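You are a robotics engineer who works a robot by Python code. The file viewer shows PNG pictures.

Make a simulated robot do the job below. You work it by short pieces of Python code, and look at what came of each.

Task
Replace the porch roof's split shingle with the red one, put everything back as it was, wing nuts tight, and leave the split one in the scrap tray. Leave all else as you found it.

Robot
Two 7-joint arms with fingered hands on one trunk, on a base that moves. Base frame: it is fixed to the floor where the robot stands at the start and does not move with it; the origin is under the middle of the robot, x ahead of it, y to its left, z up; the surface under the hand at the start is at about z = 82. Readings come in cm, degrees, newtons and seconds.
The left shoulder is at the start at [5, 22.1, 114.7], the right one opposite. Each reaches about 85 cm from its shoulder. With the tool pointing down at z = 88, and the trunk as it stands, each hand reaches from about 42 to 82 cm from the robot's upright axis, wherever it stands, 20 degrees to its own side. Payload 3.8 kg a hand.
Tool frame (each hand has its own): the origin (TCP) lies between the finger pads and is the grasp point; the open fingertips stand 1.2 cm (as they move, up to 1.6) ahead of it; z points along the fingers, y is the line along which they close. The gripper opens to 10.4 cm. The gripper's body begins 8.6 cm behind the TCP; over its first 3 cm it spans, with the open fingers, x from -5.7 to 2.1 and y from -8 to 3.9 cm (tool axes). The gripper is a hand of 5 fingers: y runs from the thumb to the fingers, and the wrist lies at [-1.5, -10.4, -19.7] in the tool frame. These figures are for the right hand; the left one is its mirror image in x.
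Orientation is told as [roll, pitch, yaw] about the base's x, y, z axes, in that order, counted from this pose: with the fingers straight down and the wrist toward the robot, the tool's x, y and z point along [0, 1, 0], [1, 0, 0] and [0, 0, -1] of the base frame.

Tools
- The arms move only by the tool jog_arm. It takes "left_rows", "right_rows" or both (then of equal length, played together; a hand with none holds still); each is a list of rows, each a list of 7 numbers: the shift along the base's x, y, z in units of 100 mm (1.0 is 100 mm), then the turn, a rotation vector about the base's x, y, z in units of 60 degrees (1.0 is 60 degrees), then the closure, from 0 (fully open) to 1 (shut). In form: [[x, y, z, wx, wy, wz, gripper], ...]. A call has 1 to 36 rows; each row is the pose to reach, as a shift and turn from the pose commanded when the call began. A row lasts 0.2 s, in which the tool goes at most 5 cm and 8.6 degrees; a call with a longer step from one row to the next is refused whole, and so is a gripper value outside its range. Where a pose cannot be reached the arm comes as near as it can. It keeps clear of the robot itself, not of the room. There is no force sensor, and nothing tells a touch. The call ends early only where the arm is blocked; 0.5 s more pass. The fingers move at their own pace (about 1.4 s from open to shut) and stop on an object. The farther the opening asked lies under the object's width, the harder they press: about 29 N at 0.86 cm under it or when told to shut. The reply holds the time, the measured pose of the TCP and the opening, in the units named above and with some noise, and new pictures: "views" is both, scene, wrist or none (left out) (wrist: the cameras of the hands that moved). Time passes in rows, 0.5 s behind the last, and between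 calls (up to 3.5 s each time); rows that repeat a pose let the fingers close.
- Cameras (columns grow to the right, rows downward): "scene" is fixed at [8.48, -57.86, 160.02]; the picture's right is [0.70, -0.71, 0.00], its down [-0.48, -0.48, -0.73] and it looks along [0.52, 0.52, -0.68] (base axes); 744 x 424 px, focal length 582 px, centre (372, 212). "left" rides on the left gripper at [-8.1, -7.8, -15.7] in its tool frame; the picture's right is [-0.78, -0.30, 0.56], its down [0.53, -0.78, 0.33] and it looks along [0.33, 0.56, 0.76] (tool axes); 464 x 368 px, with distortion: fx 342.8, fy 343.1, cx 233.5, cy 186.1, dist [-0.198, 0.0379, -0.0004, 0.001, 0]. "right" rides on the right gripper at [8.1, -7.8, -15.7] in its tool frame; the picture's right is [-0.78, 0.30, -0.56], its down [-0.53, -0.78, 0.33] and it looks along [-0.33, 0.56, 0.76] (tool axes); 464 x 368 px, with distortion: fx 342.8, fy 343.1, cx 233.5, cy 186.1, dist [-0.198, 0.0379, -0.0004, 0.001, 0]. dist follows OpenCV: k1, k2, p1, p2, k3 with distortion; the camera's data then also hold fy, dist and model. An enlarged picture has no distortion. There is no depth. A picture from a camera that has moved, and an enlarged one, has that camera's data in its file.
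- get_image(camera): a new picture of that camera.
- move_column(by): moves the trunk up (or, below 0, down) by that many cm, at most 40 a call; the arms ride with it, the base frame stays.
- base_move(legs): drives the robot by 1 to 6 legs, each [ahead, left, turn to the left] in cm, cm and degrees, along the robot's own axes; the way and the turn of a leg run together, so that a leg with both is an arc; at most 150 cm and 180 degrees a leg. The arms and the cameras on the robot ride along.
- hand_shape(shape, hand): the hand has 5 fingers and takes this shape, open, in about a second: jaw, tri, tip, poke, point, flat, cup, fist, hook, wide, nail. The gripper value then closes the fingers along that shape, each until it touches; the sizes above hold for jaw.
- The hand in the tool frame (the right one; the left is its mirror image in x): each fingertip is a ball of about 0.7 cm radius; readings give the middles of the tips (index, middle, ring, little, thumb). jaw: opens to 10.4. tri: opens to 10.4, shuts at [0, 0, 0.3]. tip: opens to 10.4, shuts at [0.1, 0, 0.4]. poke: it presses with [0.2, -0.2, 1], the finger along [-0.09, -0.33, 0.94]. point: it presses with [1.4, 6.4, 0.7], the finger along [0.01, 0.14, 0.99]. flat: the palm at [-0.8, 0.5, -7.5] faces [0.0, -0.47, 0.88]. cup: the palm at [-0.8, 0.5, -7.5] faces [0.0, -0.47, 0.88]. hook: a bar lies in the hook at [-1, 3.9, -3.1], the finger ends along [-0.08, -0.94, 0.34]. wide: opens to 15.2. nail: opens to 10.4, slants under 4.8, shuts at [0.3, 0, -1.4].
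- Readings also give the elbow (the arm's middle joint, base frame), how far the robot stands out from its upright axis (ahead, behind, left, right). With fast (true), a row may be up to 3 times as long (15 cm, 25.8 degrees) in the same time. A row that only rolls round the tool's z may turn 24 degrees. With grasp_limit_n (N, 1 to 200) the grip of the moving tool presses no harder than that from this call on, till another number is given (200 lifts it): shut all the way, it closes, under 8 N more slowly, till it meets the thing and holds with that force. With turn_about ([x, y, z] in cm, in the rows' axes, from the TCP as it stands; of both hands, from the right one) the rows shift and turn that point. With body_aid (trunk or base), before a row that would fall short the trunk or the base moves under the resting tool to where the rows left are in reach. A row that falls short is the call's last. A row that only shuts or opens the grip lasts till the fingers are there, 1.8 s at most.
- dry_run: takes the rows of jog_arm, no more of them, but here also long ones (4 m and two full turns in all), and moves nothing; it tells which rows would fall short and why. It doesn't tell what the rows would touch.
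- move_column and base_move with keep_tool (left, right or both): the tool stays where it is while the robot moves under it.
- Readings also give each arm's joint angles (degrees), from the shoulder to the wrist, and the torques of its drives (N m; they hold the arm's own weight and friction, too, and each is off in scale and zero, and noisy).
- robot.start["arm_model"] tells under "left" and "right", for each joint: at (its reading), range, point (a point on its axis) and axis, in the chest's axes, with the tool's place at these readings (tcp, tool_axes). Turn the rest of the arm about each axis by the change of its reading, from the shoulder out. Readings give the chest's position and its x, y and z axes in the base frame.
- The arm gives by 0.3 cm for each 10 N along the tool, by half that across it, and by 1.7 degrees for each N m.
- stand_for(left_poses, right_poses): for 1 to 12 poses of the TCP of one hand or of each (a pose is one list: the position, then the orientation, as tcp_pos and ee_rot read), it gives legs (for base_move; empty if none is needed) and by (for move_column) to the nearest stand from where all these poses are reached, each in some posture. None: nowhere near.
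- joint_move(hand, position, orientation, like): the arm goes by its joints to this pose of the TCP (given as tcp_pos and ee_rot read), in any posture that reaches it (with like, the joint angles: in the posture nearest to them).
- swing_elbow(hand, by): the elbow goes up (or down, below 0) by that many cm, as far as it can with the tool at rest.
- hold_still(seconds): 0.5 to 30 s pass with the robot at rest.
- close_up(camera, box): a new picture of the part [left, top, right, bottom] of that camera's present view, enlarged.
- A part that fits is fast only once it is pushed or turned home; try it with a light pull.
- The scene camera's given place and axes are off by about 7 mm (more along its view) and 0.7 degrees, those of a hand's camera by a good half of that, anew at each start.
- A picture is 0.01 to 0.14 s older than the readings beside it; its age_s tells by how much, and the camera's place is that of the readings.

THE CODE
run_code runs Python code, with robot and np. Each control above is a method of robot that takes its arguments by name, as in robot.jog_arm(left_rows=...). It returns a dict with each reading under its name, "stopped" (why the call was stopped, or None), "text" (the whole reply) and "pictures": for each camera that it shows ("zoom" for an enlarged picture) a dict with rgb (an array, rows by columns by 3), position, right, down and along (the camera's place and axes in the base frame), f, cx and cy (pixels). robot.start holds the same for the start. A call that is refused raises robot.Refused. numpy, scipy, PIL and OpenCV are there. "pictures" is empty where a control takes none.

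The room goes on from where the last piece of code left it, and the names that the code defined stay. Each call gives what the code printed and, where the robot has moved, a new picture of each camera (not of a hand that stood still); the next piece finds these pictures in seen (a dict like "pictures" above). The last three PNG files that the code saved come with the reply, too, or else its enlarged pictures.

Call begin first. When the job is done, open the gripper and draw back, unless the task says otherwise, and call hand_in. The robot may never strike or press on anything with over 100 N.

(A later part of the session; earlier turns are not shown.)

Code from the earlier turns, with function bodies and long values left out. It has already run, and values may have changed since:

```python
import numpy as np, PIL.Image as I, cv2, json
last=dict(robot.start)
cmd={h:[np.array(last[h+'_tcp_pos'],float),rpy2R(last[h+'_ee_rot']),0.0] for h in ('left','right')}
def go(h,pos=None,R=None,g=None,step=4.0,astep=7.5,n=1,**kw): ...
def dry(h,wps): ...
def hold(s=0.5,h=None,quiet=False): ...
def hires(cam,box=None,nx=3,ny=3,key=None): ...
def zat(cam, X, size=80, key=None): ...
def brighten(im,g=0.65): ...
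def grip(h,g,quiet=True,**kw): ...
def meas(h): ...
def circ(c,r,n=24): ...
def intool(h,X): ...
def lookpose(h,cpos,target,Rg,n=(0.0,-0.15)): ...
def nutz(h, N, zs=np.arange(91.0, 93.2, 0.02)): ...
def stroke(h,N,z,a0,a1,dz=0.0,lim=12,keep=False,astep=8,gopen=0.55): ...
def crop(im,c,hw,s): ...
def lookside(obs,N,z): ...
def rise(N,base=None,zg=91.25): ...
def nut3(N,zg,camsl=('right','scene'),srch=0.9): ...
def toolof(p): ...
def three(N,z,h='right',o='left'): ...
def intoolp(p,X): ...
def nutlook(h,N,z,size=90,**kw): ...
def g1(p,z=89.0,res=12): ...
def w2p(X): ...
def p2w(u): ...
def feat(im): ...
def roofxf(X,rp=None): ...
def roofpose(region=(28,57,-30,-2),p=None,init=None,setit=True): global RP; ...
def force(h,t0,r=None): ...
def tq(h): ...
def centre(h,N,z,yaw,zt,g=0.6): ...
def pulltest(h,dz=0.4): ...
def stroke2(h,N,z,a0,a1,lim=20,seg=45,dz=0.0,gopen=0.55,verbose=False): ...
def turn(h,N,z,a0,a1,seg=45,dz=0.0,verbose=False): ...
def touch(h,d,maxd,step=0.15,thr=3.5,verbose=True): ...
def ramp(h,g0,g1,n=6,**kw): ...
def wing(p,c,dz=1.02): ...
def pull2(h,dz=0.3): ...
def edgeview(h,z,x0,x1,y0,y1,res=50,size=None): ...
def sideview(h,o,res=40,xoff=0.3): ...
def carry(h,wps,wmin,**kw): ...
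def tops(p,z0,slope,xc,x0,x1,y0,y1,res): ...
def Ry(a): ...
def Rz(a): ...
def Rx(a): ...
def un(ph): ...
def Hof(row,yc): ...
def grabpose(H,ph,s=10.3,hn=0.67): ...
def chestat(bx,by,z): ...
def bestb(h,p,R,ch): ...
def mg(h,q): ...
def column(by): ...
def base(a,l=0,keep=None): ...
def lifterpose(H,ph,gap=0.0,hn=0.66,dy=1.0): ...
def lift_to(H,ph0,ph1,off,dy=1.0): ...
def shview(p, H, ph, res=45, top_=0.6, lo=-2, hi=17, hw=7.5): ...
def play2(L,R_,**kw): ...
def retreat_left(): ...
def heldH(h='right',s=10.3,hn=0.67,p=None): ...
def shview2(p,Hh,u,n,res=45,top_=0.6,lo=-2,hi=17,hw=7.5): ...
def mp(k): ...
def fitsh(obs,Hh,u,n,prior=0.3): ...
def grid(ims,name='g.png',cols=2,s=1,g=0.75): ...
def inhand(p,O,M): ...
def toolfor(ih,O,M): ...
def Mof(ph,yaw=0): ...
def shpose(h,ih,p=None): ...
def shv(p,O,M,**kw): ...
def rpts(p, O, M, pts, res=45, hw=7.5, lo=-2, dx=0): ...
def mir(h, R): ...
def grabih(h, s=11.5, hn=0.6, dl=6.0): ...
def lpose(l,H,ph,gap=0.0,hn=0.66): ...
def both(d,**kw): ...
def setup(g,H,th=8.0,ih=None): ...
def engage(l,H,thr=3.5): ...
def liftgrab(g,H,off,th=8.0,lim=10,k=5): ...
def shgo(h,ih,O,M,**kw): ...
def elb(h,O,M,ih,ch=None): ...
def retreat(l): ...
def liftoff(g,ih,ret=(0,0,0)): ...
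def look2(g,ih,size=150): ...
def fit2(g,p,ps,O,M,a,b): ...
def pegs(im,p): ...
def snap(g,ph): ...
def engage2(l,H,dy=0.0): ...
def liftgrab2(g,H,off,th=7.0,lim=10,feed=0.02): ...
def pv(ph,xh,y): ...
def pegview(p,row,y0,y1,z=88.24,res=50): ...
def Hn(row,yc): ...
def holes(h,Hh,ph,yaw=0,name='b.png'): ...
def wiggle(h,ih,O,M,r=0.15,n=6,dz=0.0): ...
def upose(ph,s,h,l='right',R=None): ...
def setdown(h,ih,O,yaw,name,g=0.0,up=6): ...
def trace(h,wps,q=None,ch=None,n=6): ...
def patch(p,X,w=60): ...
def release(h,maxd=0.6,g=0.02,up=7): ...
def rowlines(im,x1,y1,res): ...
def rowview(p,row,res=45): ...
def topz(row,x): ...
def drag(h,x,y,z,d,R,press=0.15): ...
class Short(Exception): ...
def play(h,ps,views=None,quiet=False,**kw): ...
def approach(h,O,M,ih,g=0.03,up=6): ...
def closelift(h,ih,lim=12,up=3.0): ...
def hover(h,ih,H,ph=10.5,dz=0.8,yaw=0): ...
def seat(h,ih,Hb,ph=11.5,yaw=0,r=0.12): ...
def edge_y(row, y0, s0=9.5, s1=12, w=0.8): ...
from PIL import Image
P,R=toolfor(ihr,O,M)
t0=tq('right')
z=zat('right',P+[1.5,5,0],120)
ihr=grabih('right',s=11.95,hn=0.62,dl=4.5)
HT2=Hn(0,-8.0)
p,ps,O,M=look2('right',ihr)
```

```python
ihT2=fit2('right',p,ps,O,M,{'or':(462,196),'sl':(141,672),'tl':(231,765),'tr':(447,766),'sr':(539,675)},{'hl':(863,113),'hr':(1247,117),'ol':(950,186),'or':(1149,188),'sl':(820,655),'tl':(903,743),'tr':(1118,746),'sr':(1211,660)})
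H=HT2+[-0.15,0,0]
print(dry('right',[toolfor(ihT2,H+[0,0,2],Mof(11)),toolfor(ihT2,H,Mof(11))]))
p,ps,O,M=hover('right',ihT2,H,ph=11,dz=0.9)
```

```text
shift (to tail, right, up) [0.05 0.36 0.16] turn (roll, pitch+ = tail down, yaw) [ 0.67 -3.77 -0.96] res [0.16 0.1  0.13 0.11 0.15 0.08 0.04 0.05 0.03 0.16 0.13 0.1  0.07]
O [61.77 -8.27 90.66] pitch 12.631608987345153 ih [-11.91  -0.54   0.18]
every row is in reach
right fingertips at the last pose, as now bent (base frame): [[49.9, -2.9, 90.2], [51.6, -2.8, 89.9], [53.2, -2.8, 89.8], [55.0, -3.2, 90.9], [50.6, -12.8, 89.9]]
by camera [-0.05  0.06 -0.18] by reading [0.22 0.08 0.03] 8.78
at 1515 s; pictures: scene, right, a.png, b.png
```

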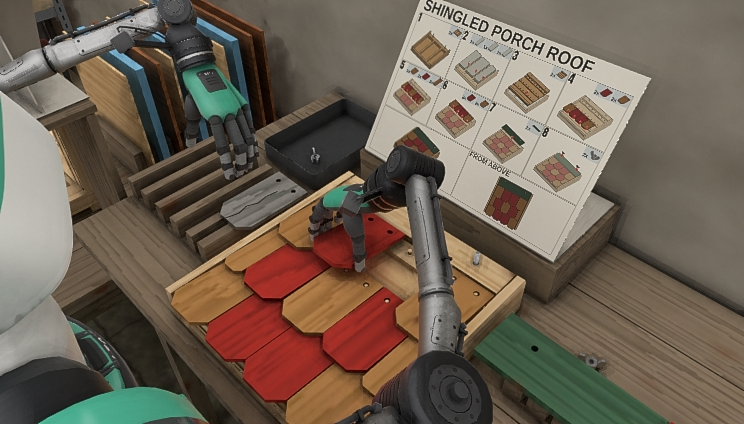

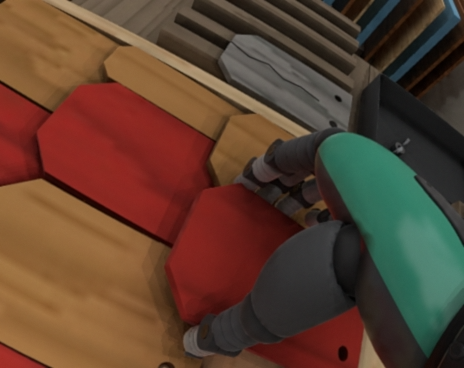

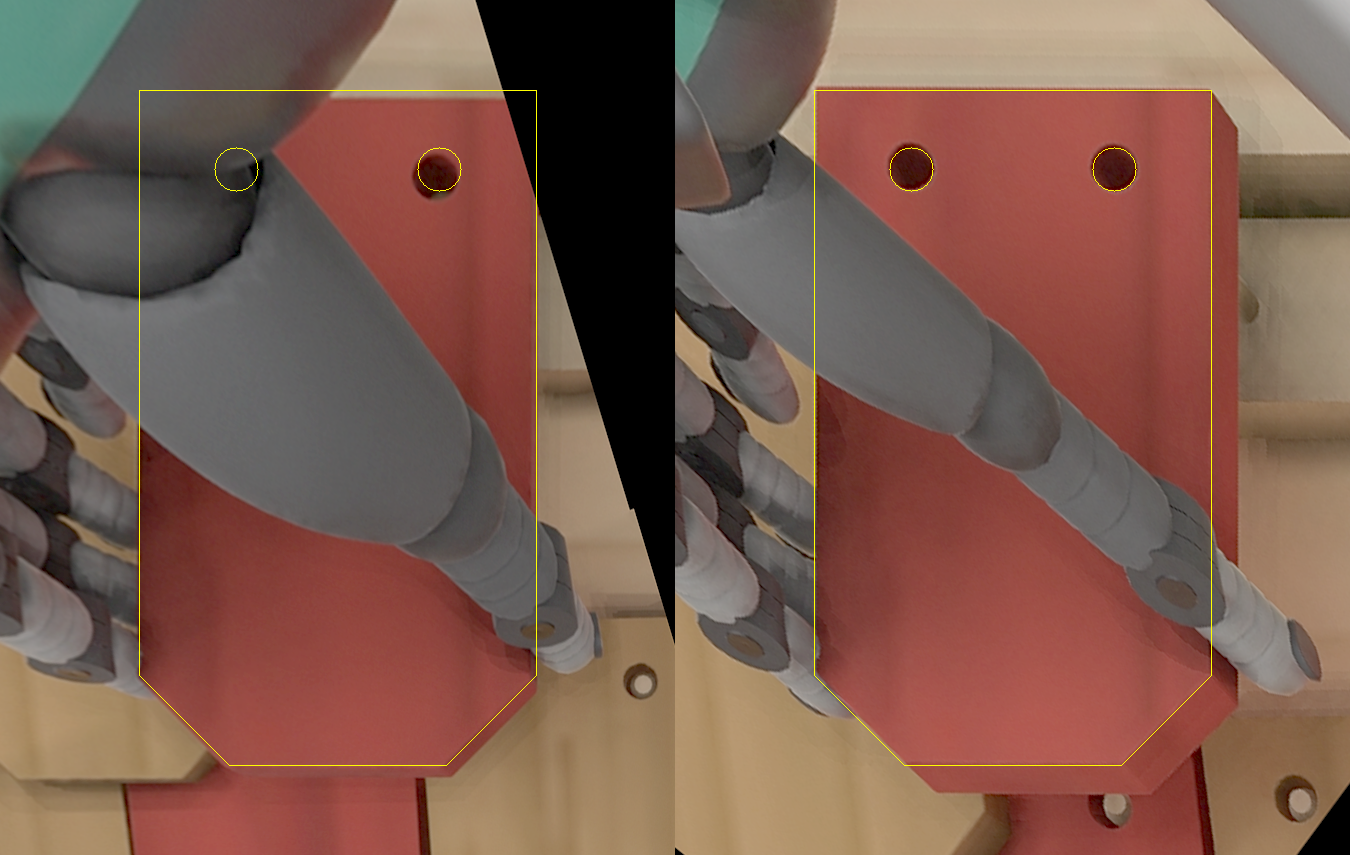

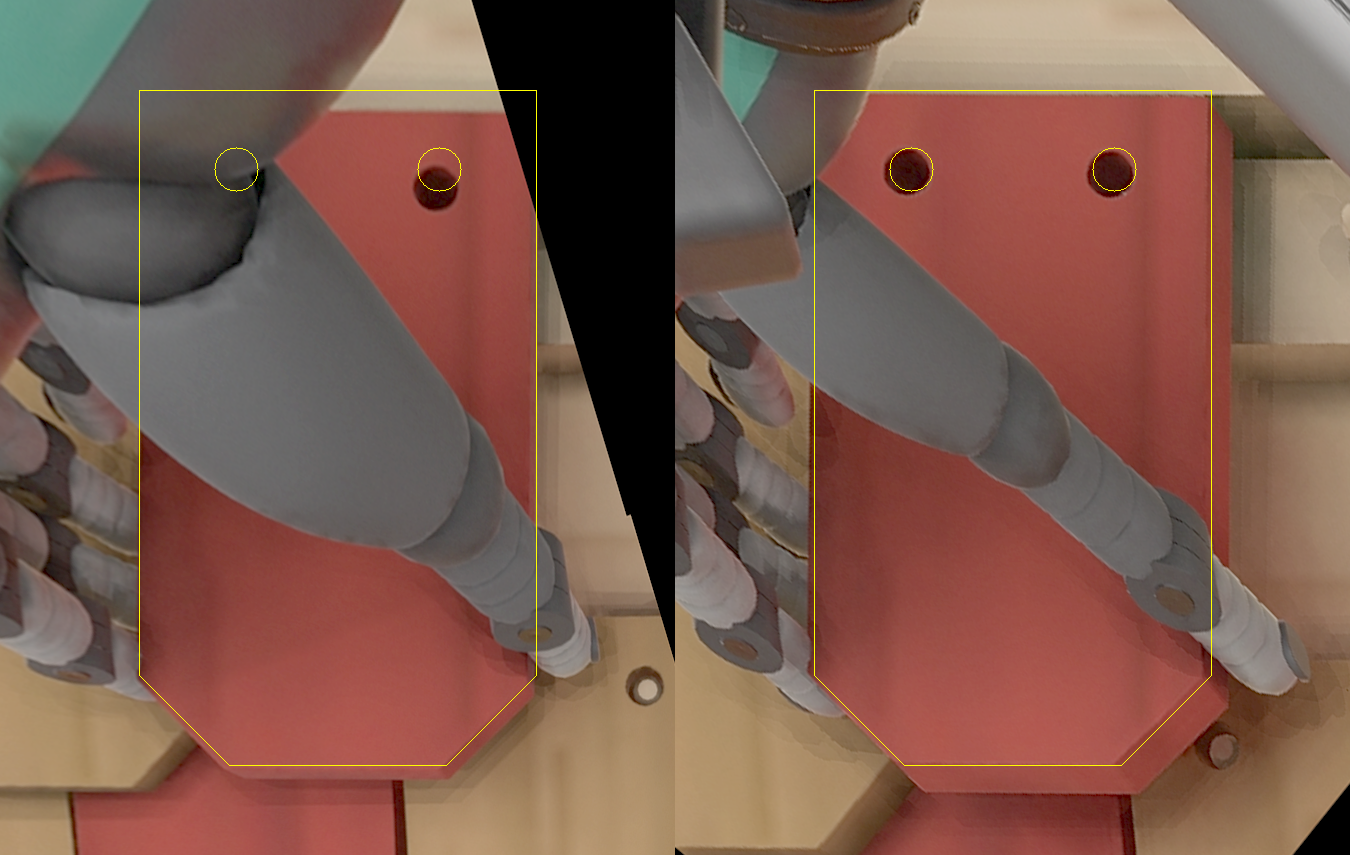

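```python
seat('right',ihT2,HT2+[0.02,-0.08,0],ph=12.0)
hold(0.5,quiet=True)
p,ps=holes('right',HT2,12.3)
```

```text
0.75 [-0.13 -0.1   0.63]
0.45 [0.27 0.58 0.03]
0.2 [-0.79  0.69 -0.08]
0.0 [-0.09  0.28 -2.63]
-0.22 [-1.19  0.63 -3.32]
[-0.69  0.51 -2.24] 8.77
at 1521 s; pictures: scene, right, b.png
```

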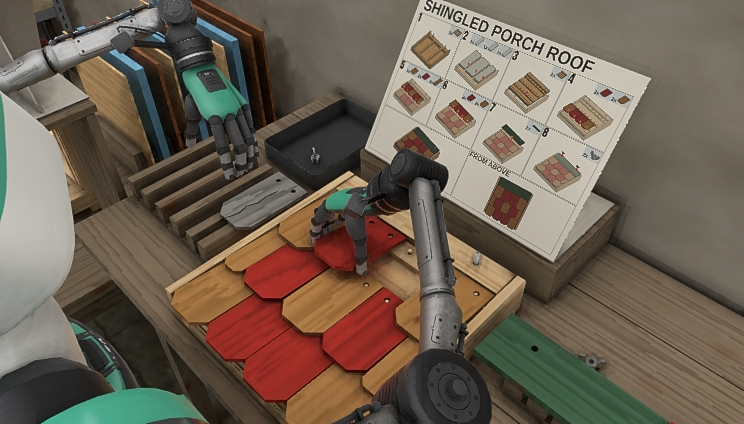

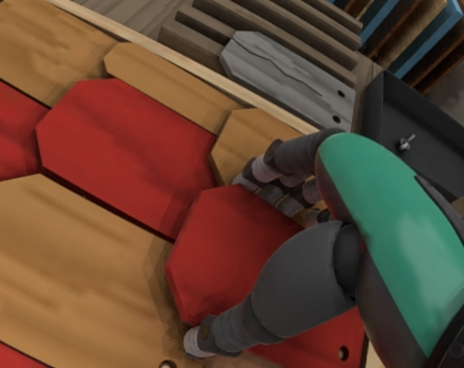

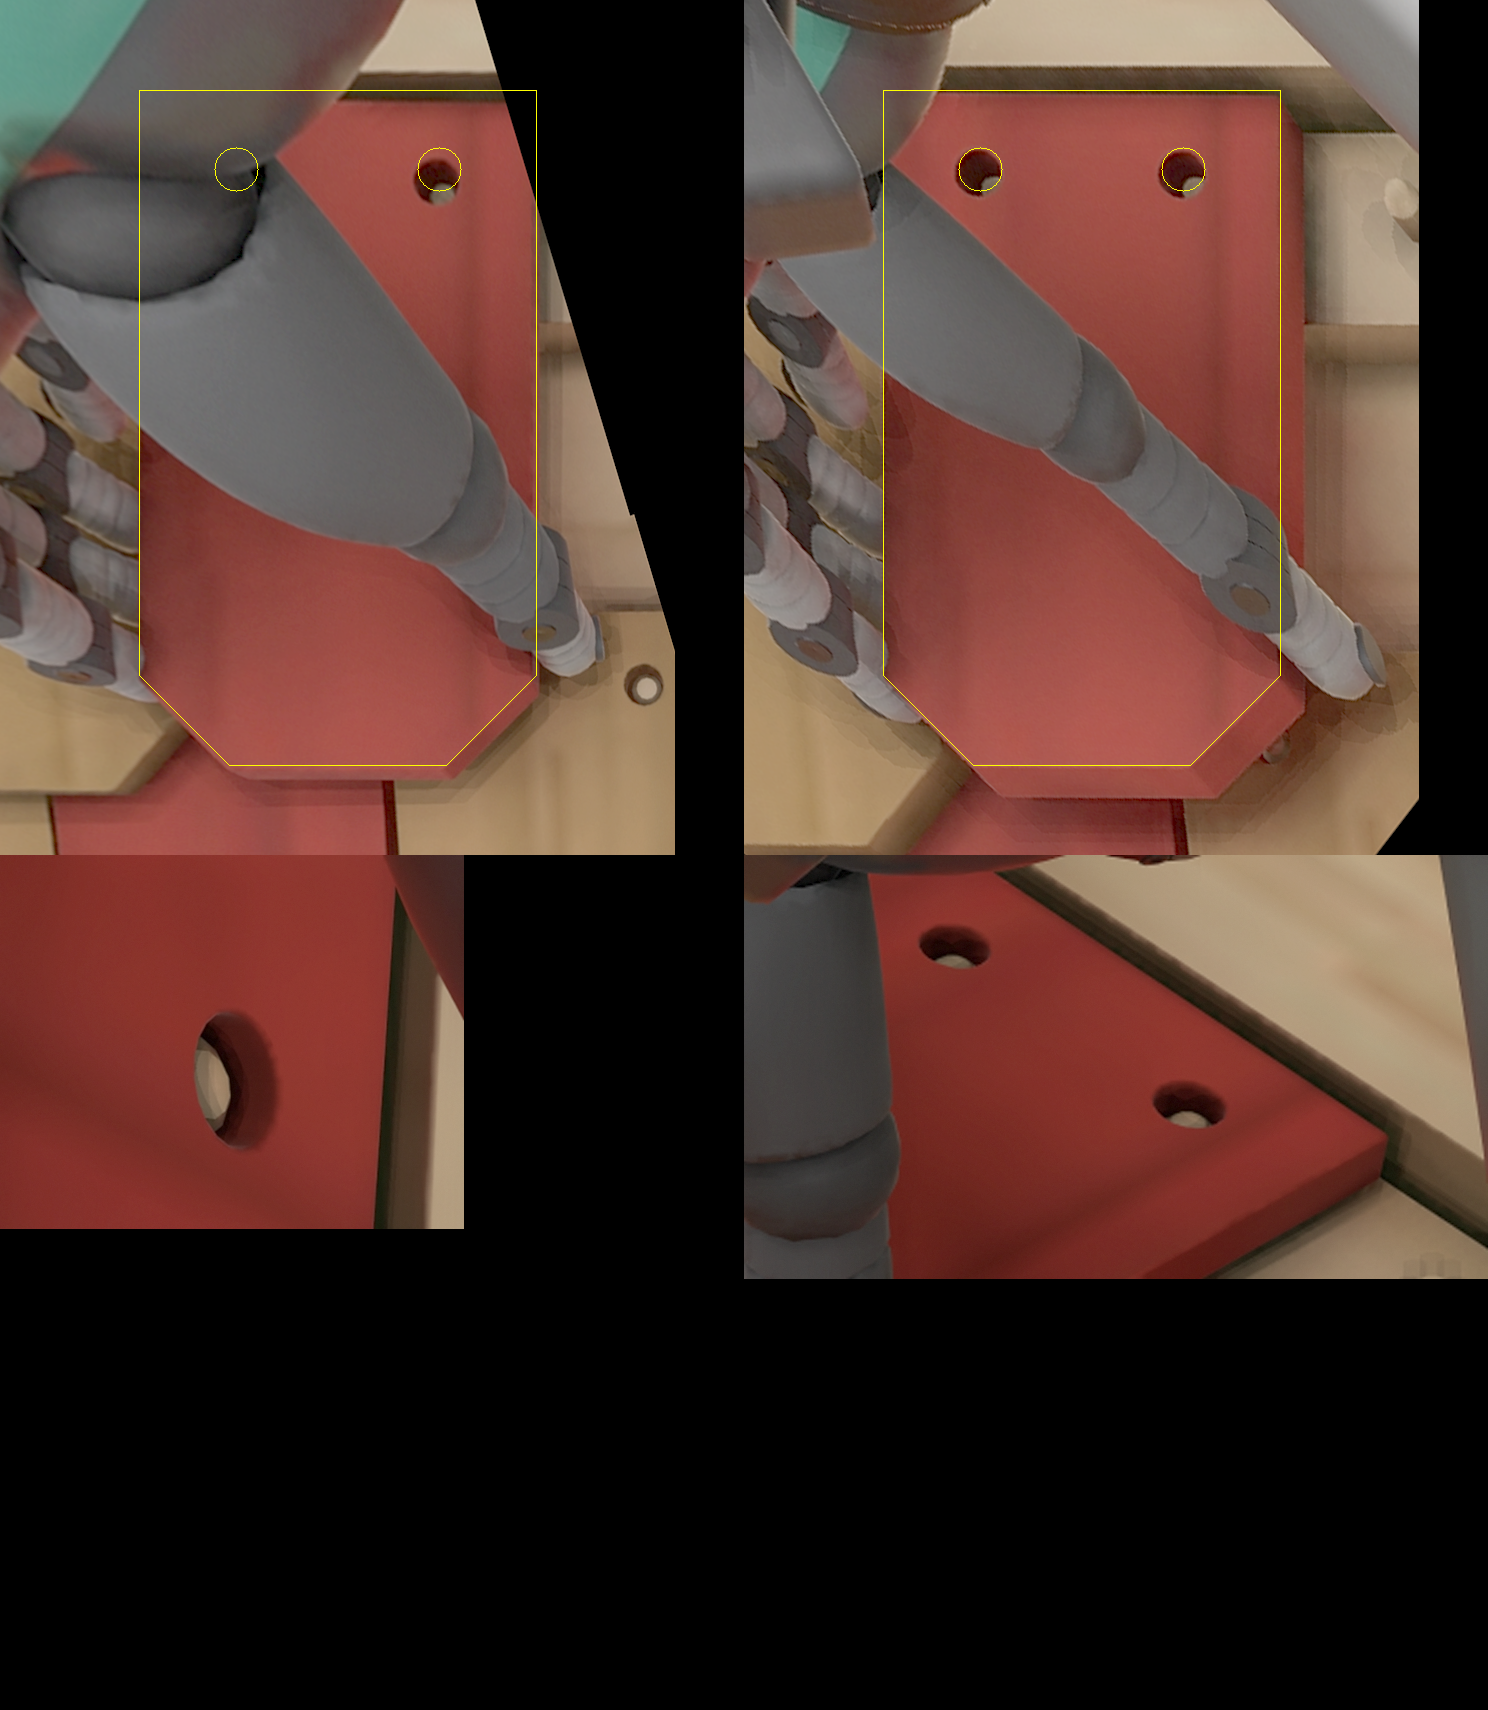

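```python
go('right',cmd['right'][0]+[0,0.08,0.1],quiet=True)
grip('right',0.02); hold(0.5,quiet=True)
go('right',cmd['right'][0]+[0,0,7],step=1.5,quiet=True)
O=np.array([60.85,-63.05,88.0]); M=Mof(0,-1); ihr=grabih('right',s=12.0,hn=0.62,dl=4.5); P,R=toolfor(ihr,O,M)
go('right',[49,-35,100],R,g=0.03,quiet=True); go('right',P+[0,0,10],R,quiet=True); go('right',P+[0,0,3.0],R,step=2.5,quiet=True); hold(0.7,quiet=True)
p=hires('scene',box=[200,150,560,400],nx=2,ny=2)
Image.fromarray(rowview(p,0)).save('a.png')
p=hires('right',nx=2,ny=2); grid([shv(p,O,M)],'b.png'); print(last['right_elbow'],toolof(p)[0]-cmd['right'][0],last['right_joint angles'])
```

```text
[21.85, -59.18, 110.34] [ 0.01  0.14 -0.02] [71.9, 58.5, -49.4, 43.1, 102.7, -107.5, -101.6]
at 1531 s; pictures: scene, right, a.png, b.png
```

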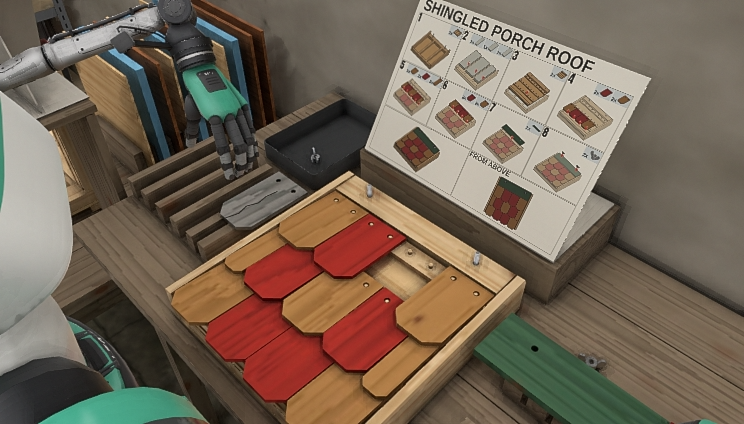

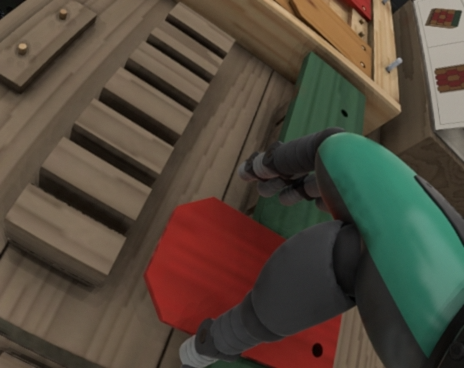

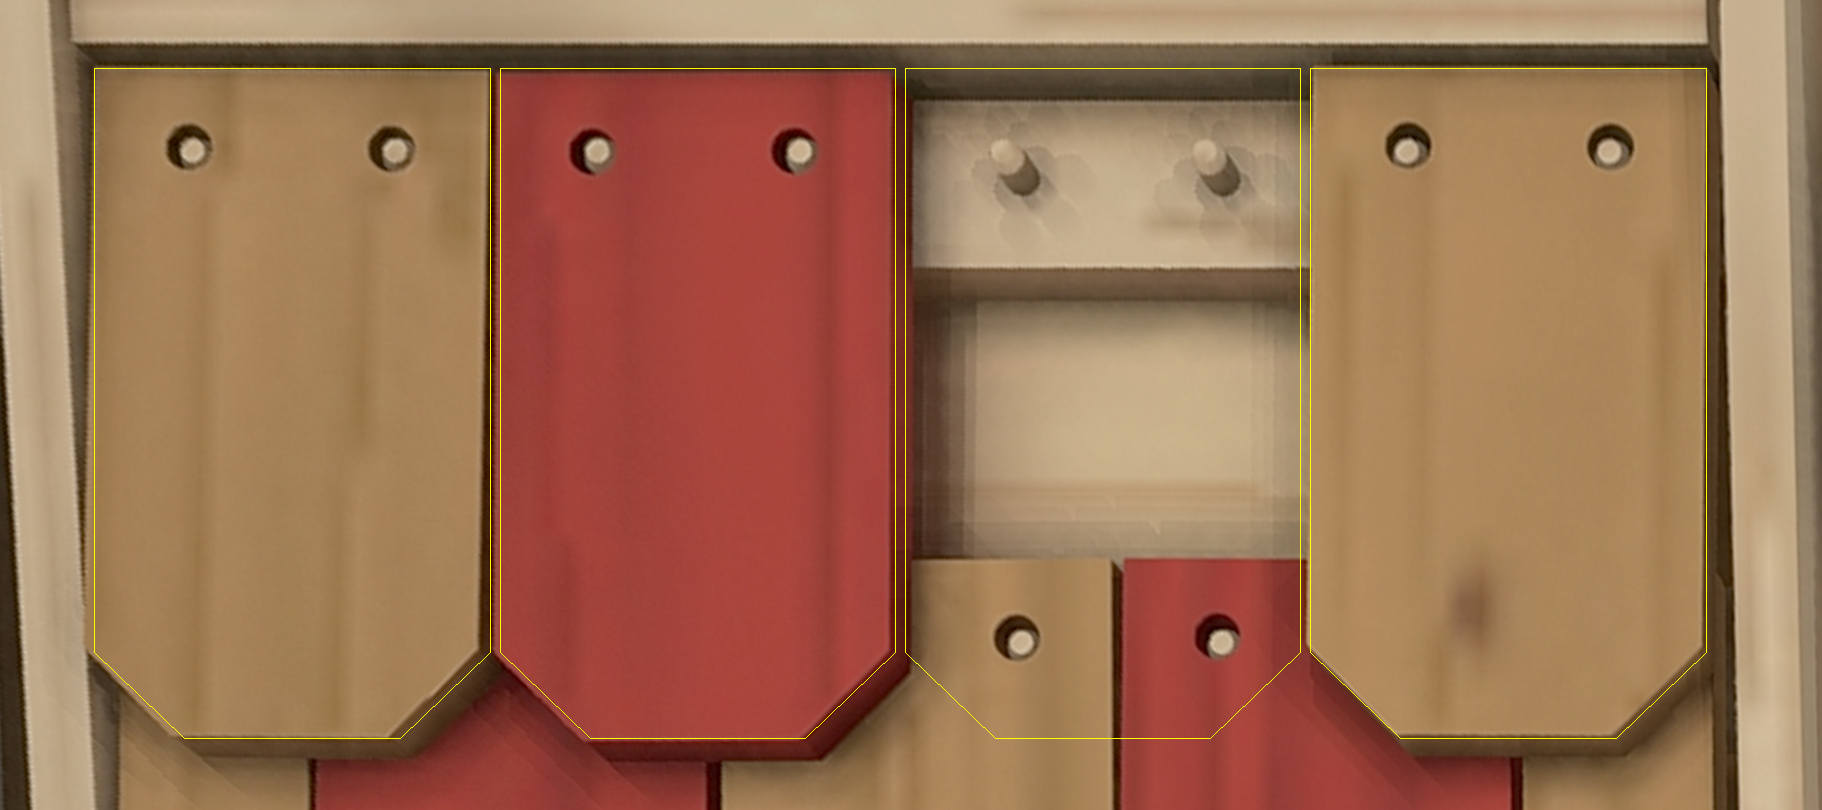

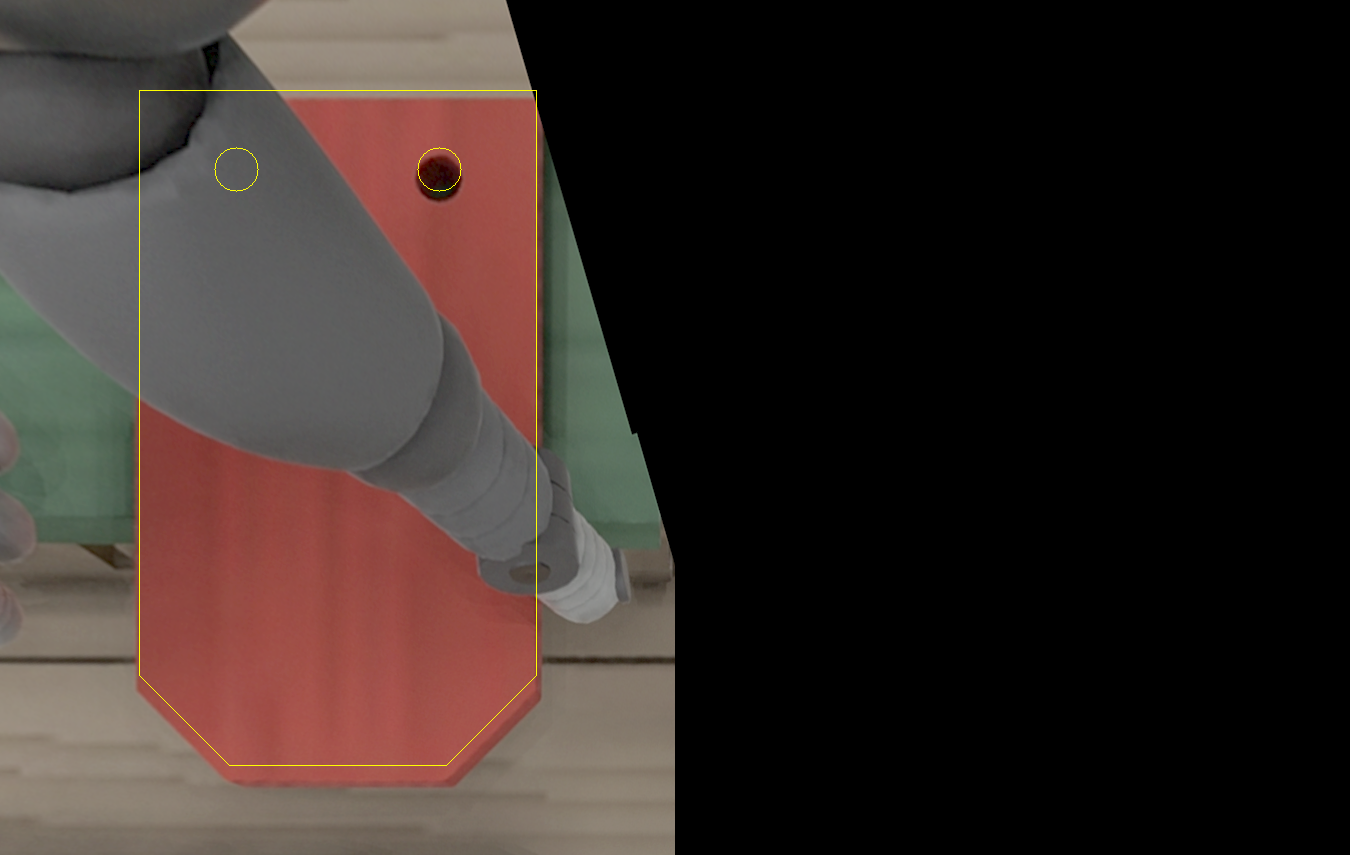

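```python
O=np.array([60.6,-63.05,88.05]); M=Mof(0,-1); ihr=grabih('right',s=11.9,hn=0.62,dl=4.5); P,R=toolfor(ihr,O,M)
print(dry('right',[(P,R)]))
go('right',P+[0,0,1.2],R,step=1,quiet=True); t0=tq('right')
for dz in (0.7,0.35,0.0):
    go('right',P+[0,0,dz],quiet=True); F=force('right',t0); print(F,meas('right')[0]-cmd['right'][0])
    if F[2]<-4: break
hold(0.5,quiet=True); p=hires('right',nx=2,ny=2); z=zat('right',P+[1.5,5,0],120); print(toolof(p)[0]-P)
grid([shv(p,O,M),brighten(z['rgb'],0.7)],'a.png')
```

```text
every row is in reach
right fingertips at the last pose, as now bent (base frame): [[48.2, -57.0, 88.5], [49.9, -57.1, 88.3], [51.5, -57.0, 88.4], [53.2, -57.3, 90.3], [48.6, -68.6, 88.5]]
[-0.16 -0.1   0.23] [ 0.03 -0.04  0.11]
[-0.5   0.23 -0.75] [-0.05  0.18  0.1 ]
[ 0.13 -0.93  0.16] [-0.08  0.07  0.23]
[-0.14  0.11  0.15]
at 1534 s; pictures: scene, right, a.png
```

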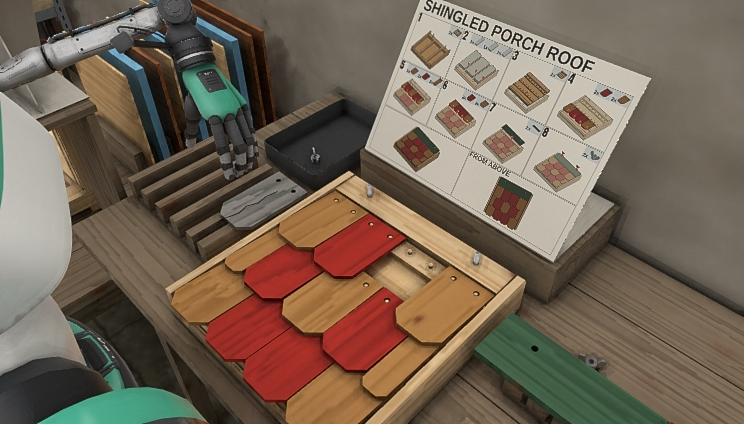

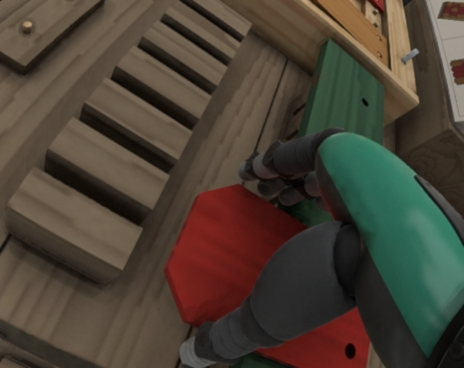

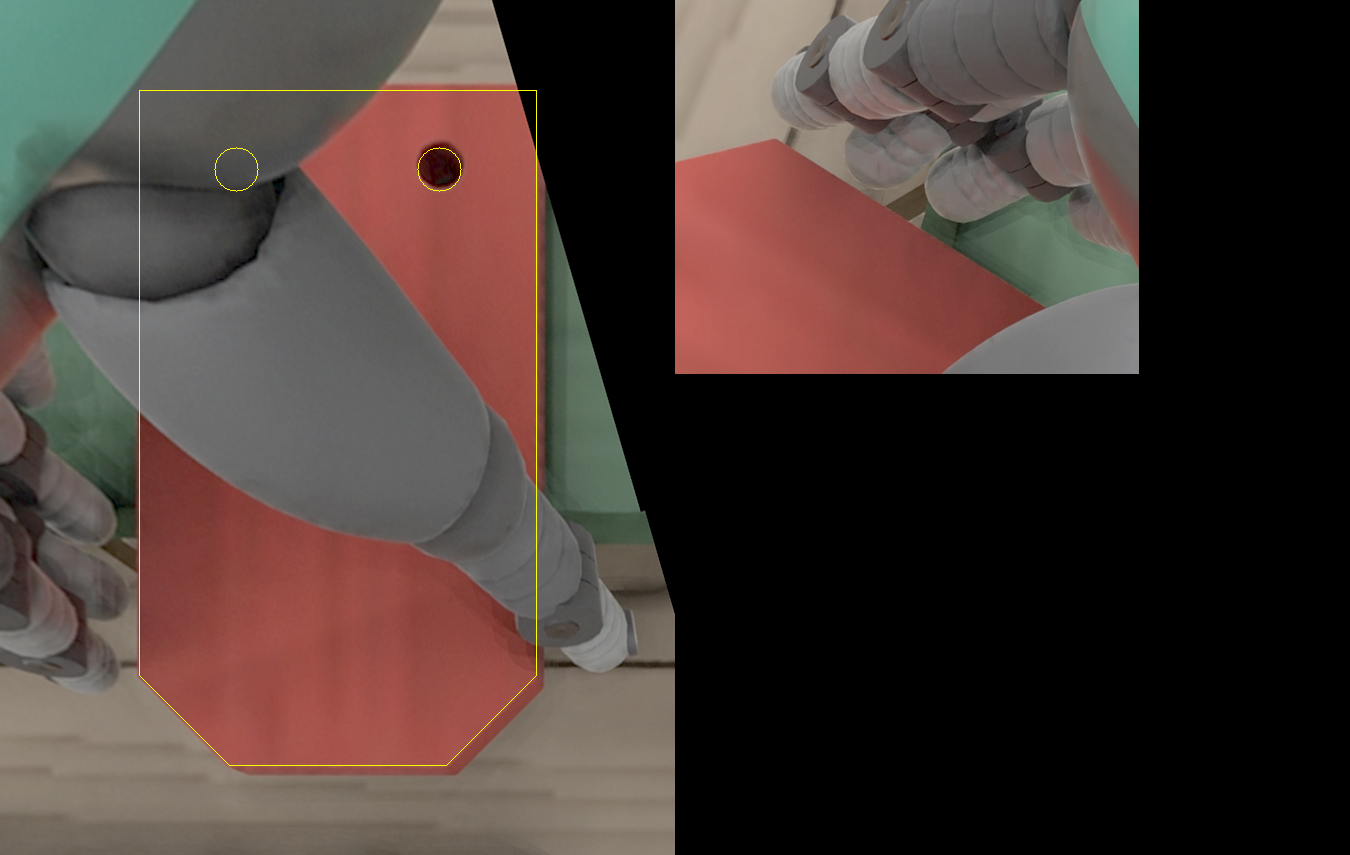

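```python
go('right',P+[0.05,-0.14,-0.15],quiet=True); print(force('right',t0),meas('right')[0]-P)
p,ps,O,M=closelift('right',ihr,up=3.0)
```

```text
[ 1.33 -1.12 -1.15] [-0.13 -0.07  0.14]
8.43 [[0.55, 4.96, 0.42], [-1.08, 4.87, 0.43], [-2.71, 4.87, -0.01], [-4.21, 4.28, -1.32], [0.23, -4.91, 0.31]]
8.18
at 1539 s; pictures: scene, right, a.png
```

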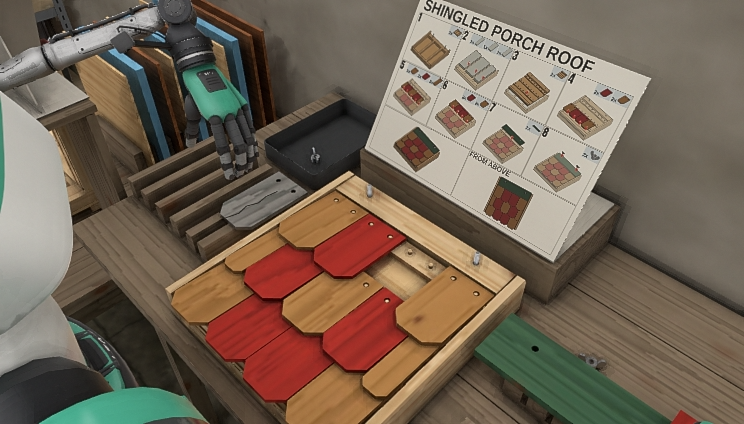

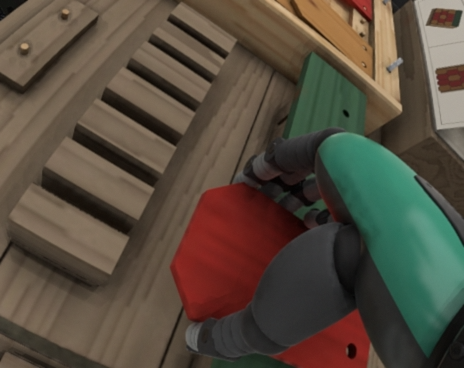

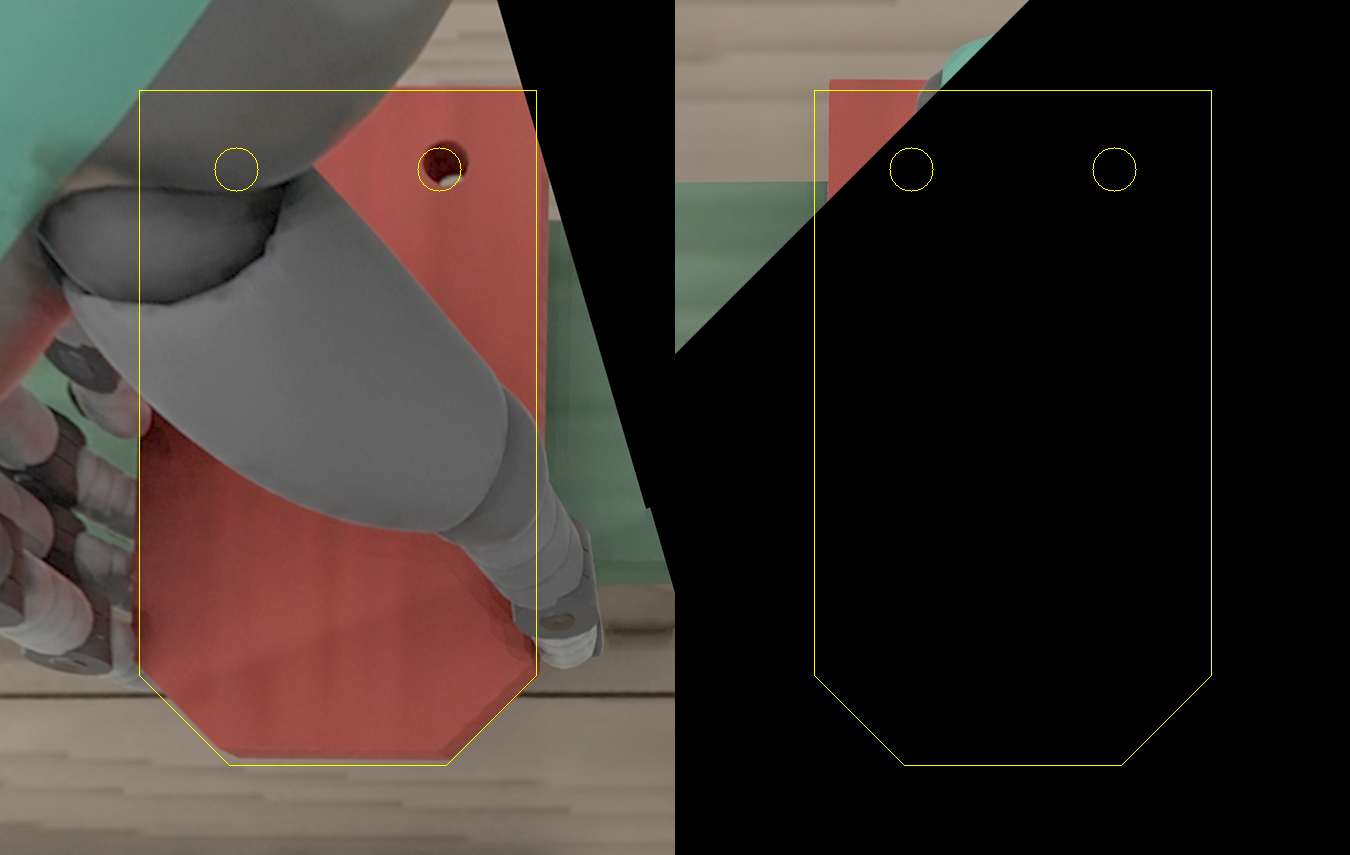

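```python
for i in range(3):
    hold(1.0,quiet=True); print(last['right_grip_width'],last['right_fingertips'])
p=hires('right',nx=2,ny=2); O,M=shpose('right',ihr,p); z=zat('right',meas('right')[0]+[0,-4,0],130)
grid([shv(p,O,M),brighten(z['rgb'],0.7)],'a.png')
```

```text
8.18 [[0.55, 4.96, 0.42], [-1.08, 4.87, 0.43], [-2.71, 4.87, -0.01], [-4.17, 4.41, -1.33], [-0.01, -4.87, 0.28]]
8.18 [[0.55, 4.96, 0.42], [-1.08, 4.87, 0.43], [-2.71, 4.87, -0.01], [-4.23, 4.55, -1.27], [-0.01, -4.87, 0.28]]
8.18 [[0.55, 4.96, 0.42], [-1.08, 4.87, 0.43], [-2.71, 4.87, -0.01], [-4.23, 4.55, -1.27], [-0.01, -4.87, 0.28]]
at 1542 s; pictures: scene, a.png
```

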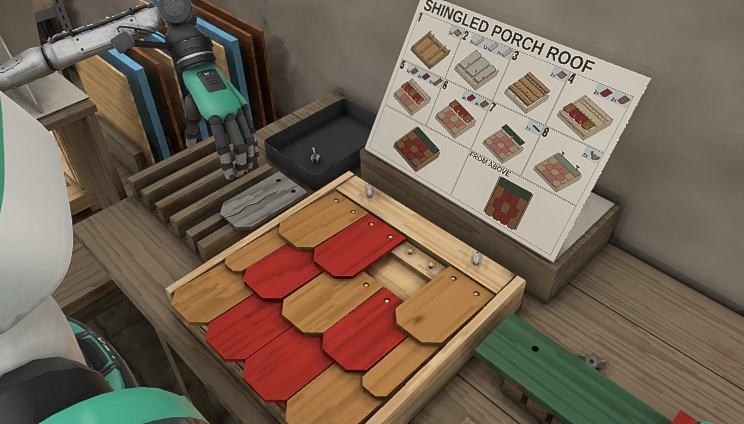

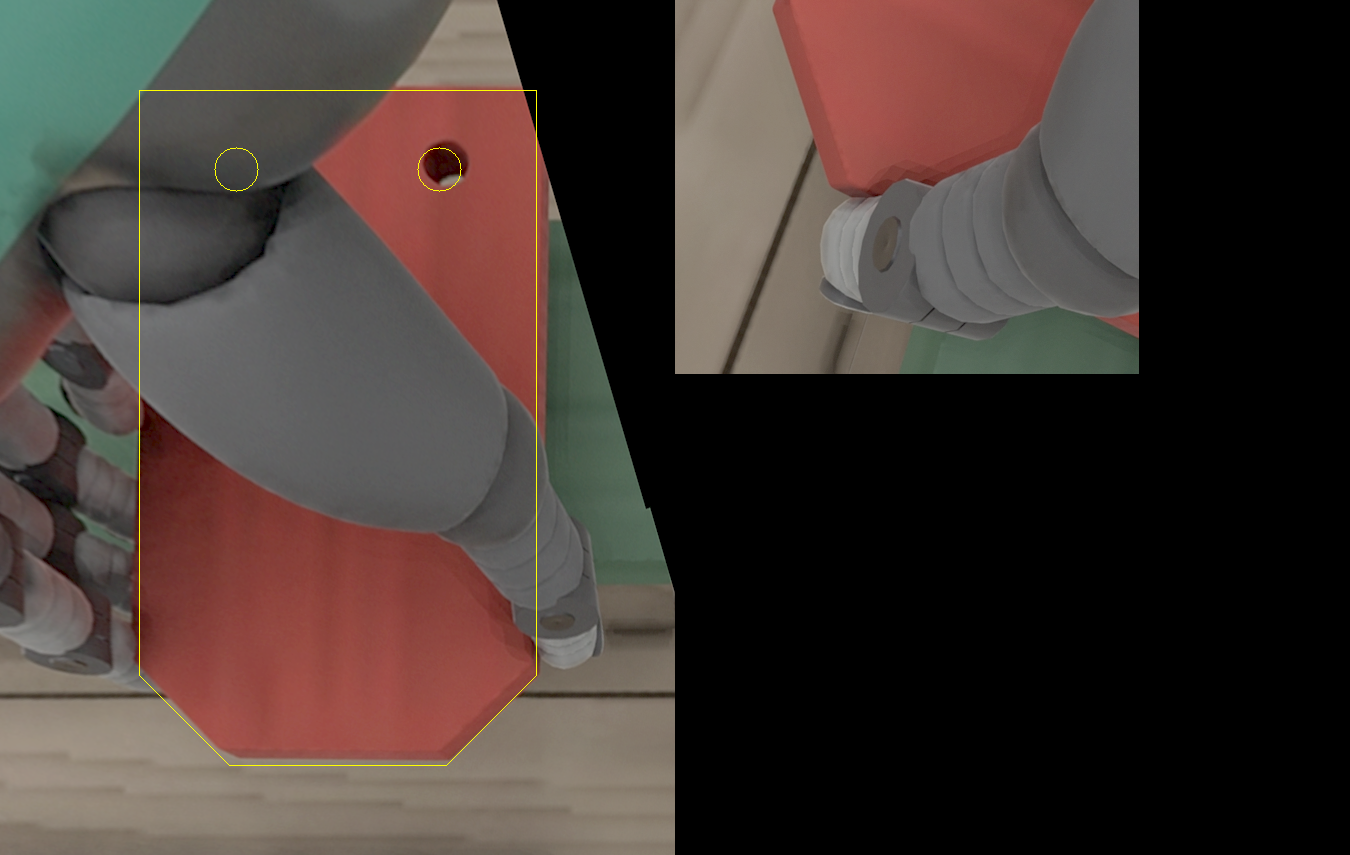

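```python
HT3=Hn(0,-17.0)
carry('right',[toolfor(ihr,np.array([60.6,-45,92.5]),Mof(0,0)),toolfor(ihr,np.array([60.8,-38,93.5]),Mof(2,0)),toolfor(ihr,np.array([61.3,-17.0,93.3]),Mof(6,0)),toolfor(ihr,HT3+[-0.5,0,3.6],Mof(9,0))],7.7,step=2.0)
hold(0.7,quiet=True)
p,ps,O,M=look2('right',ihr)
```

```text
carried [ 50.24 -16.94  93.73] [13.5, -0.3, 89.9] 8.18
at 1550 s; pictures: scene, right, a.png
```

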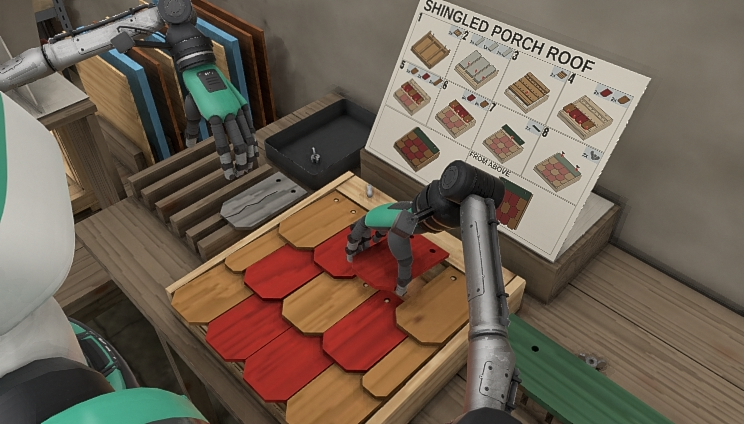

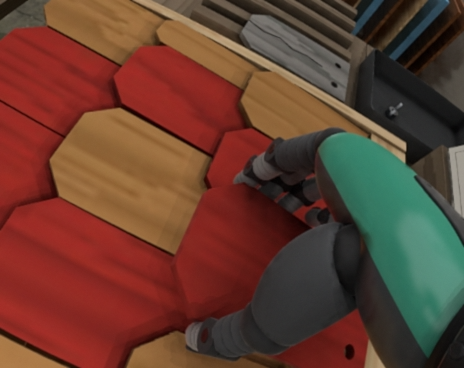

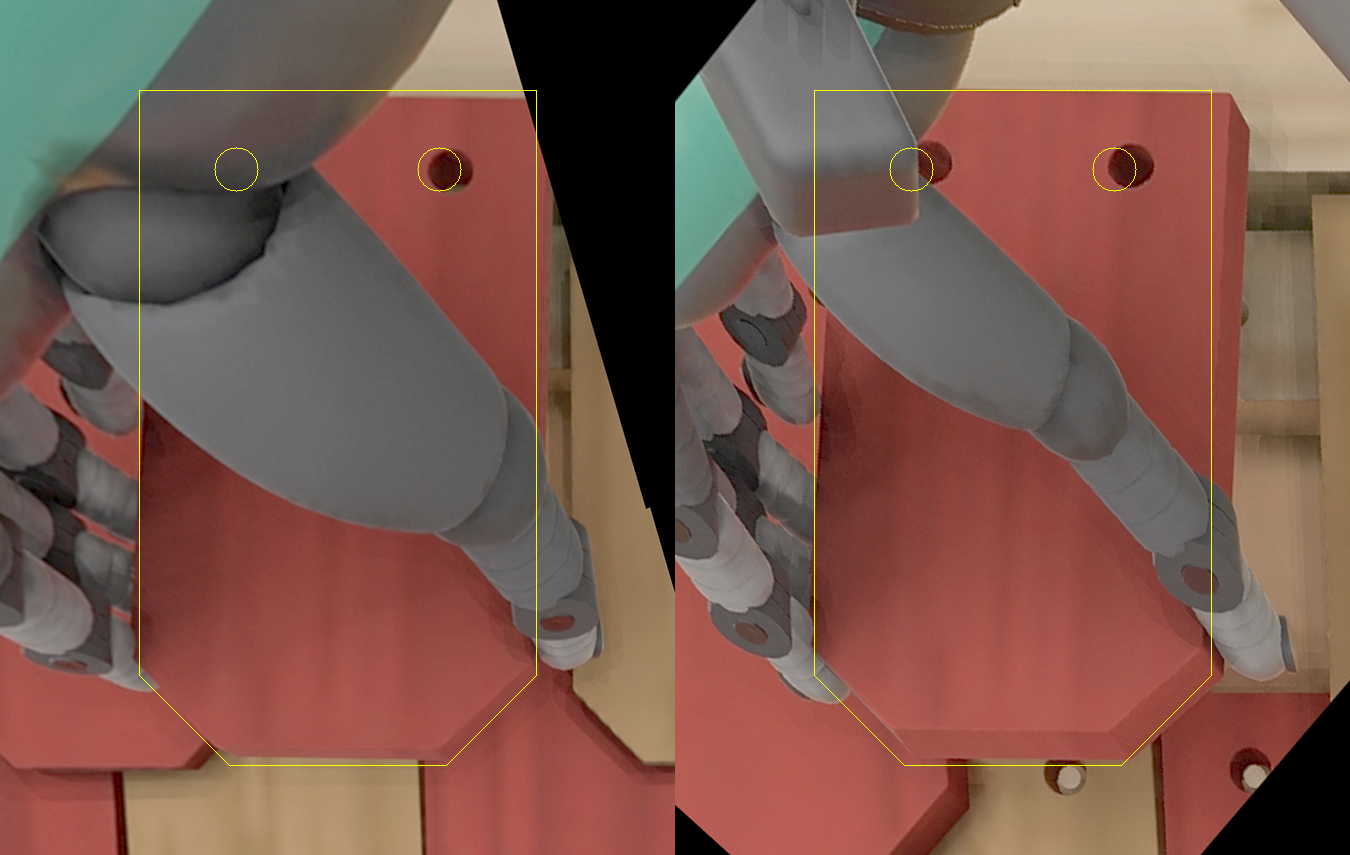

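```python
ihT3=fit2('right',p,ps,O,M,{'or':(451,170),'sl':(130,655),'tl':(218,745),'tr':(438,750),'sr':(529,657)},{'hr':(1230,94),'ol':(930,162),'or':(1131,165),'sl':(810,640),'tl':(894,729),'tr':(1111,732),'sr':(1203,645)})
H=HT3+[-0.15,0,0]
print(dry('right',[toolfor(ihT3,H+[0,0,2],Mof(12)),toolfor(ihT3,H,Mof(12))]))
p,ps,O,M=hover('right',ihT3,H,ph=11.5,dz=0.9)
```

```text
shift (to tail, right, up) [-0.29  0.13  0.24] turn (roll, pitch+ = tail down, yaw) [ 0.39 -3.15 -0.81] res [0.08 0.07 0.03 0.09 0.14 0.02 0.05 0.03 0.13 0.08 0.07 0.04]
O [ 61.9  -17.31  91.03] pitch 11.926854246393132 ih [-12.19  -0.28  -0.03]
every row is in reach
right fingertips at the last pose, as now bent (base frame): [[49.7, -12.0, 90.4], [51.3, -11.9, 90.0], [53.0, -11.9, 90.0], [54.7, -12.3, 90.9], [50.4, -21.7, 90.2]]
by camera [-0.2  -0.13  0.05] by reading [-0.01 -0.13  0.1 ] 8.18
at 1552 s; pictures: scene, right, a.png, b.png
```

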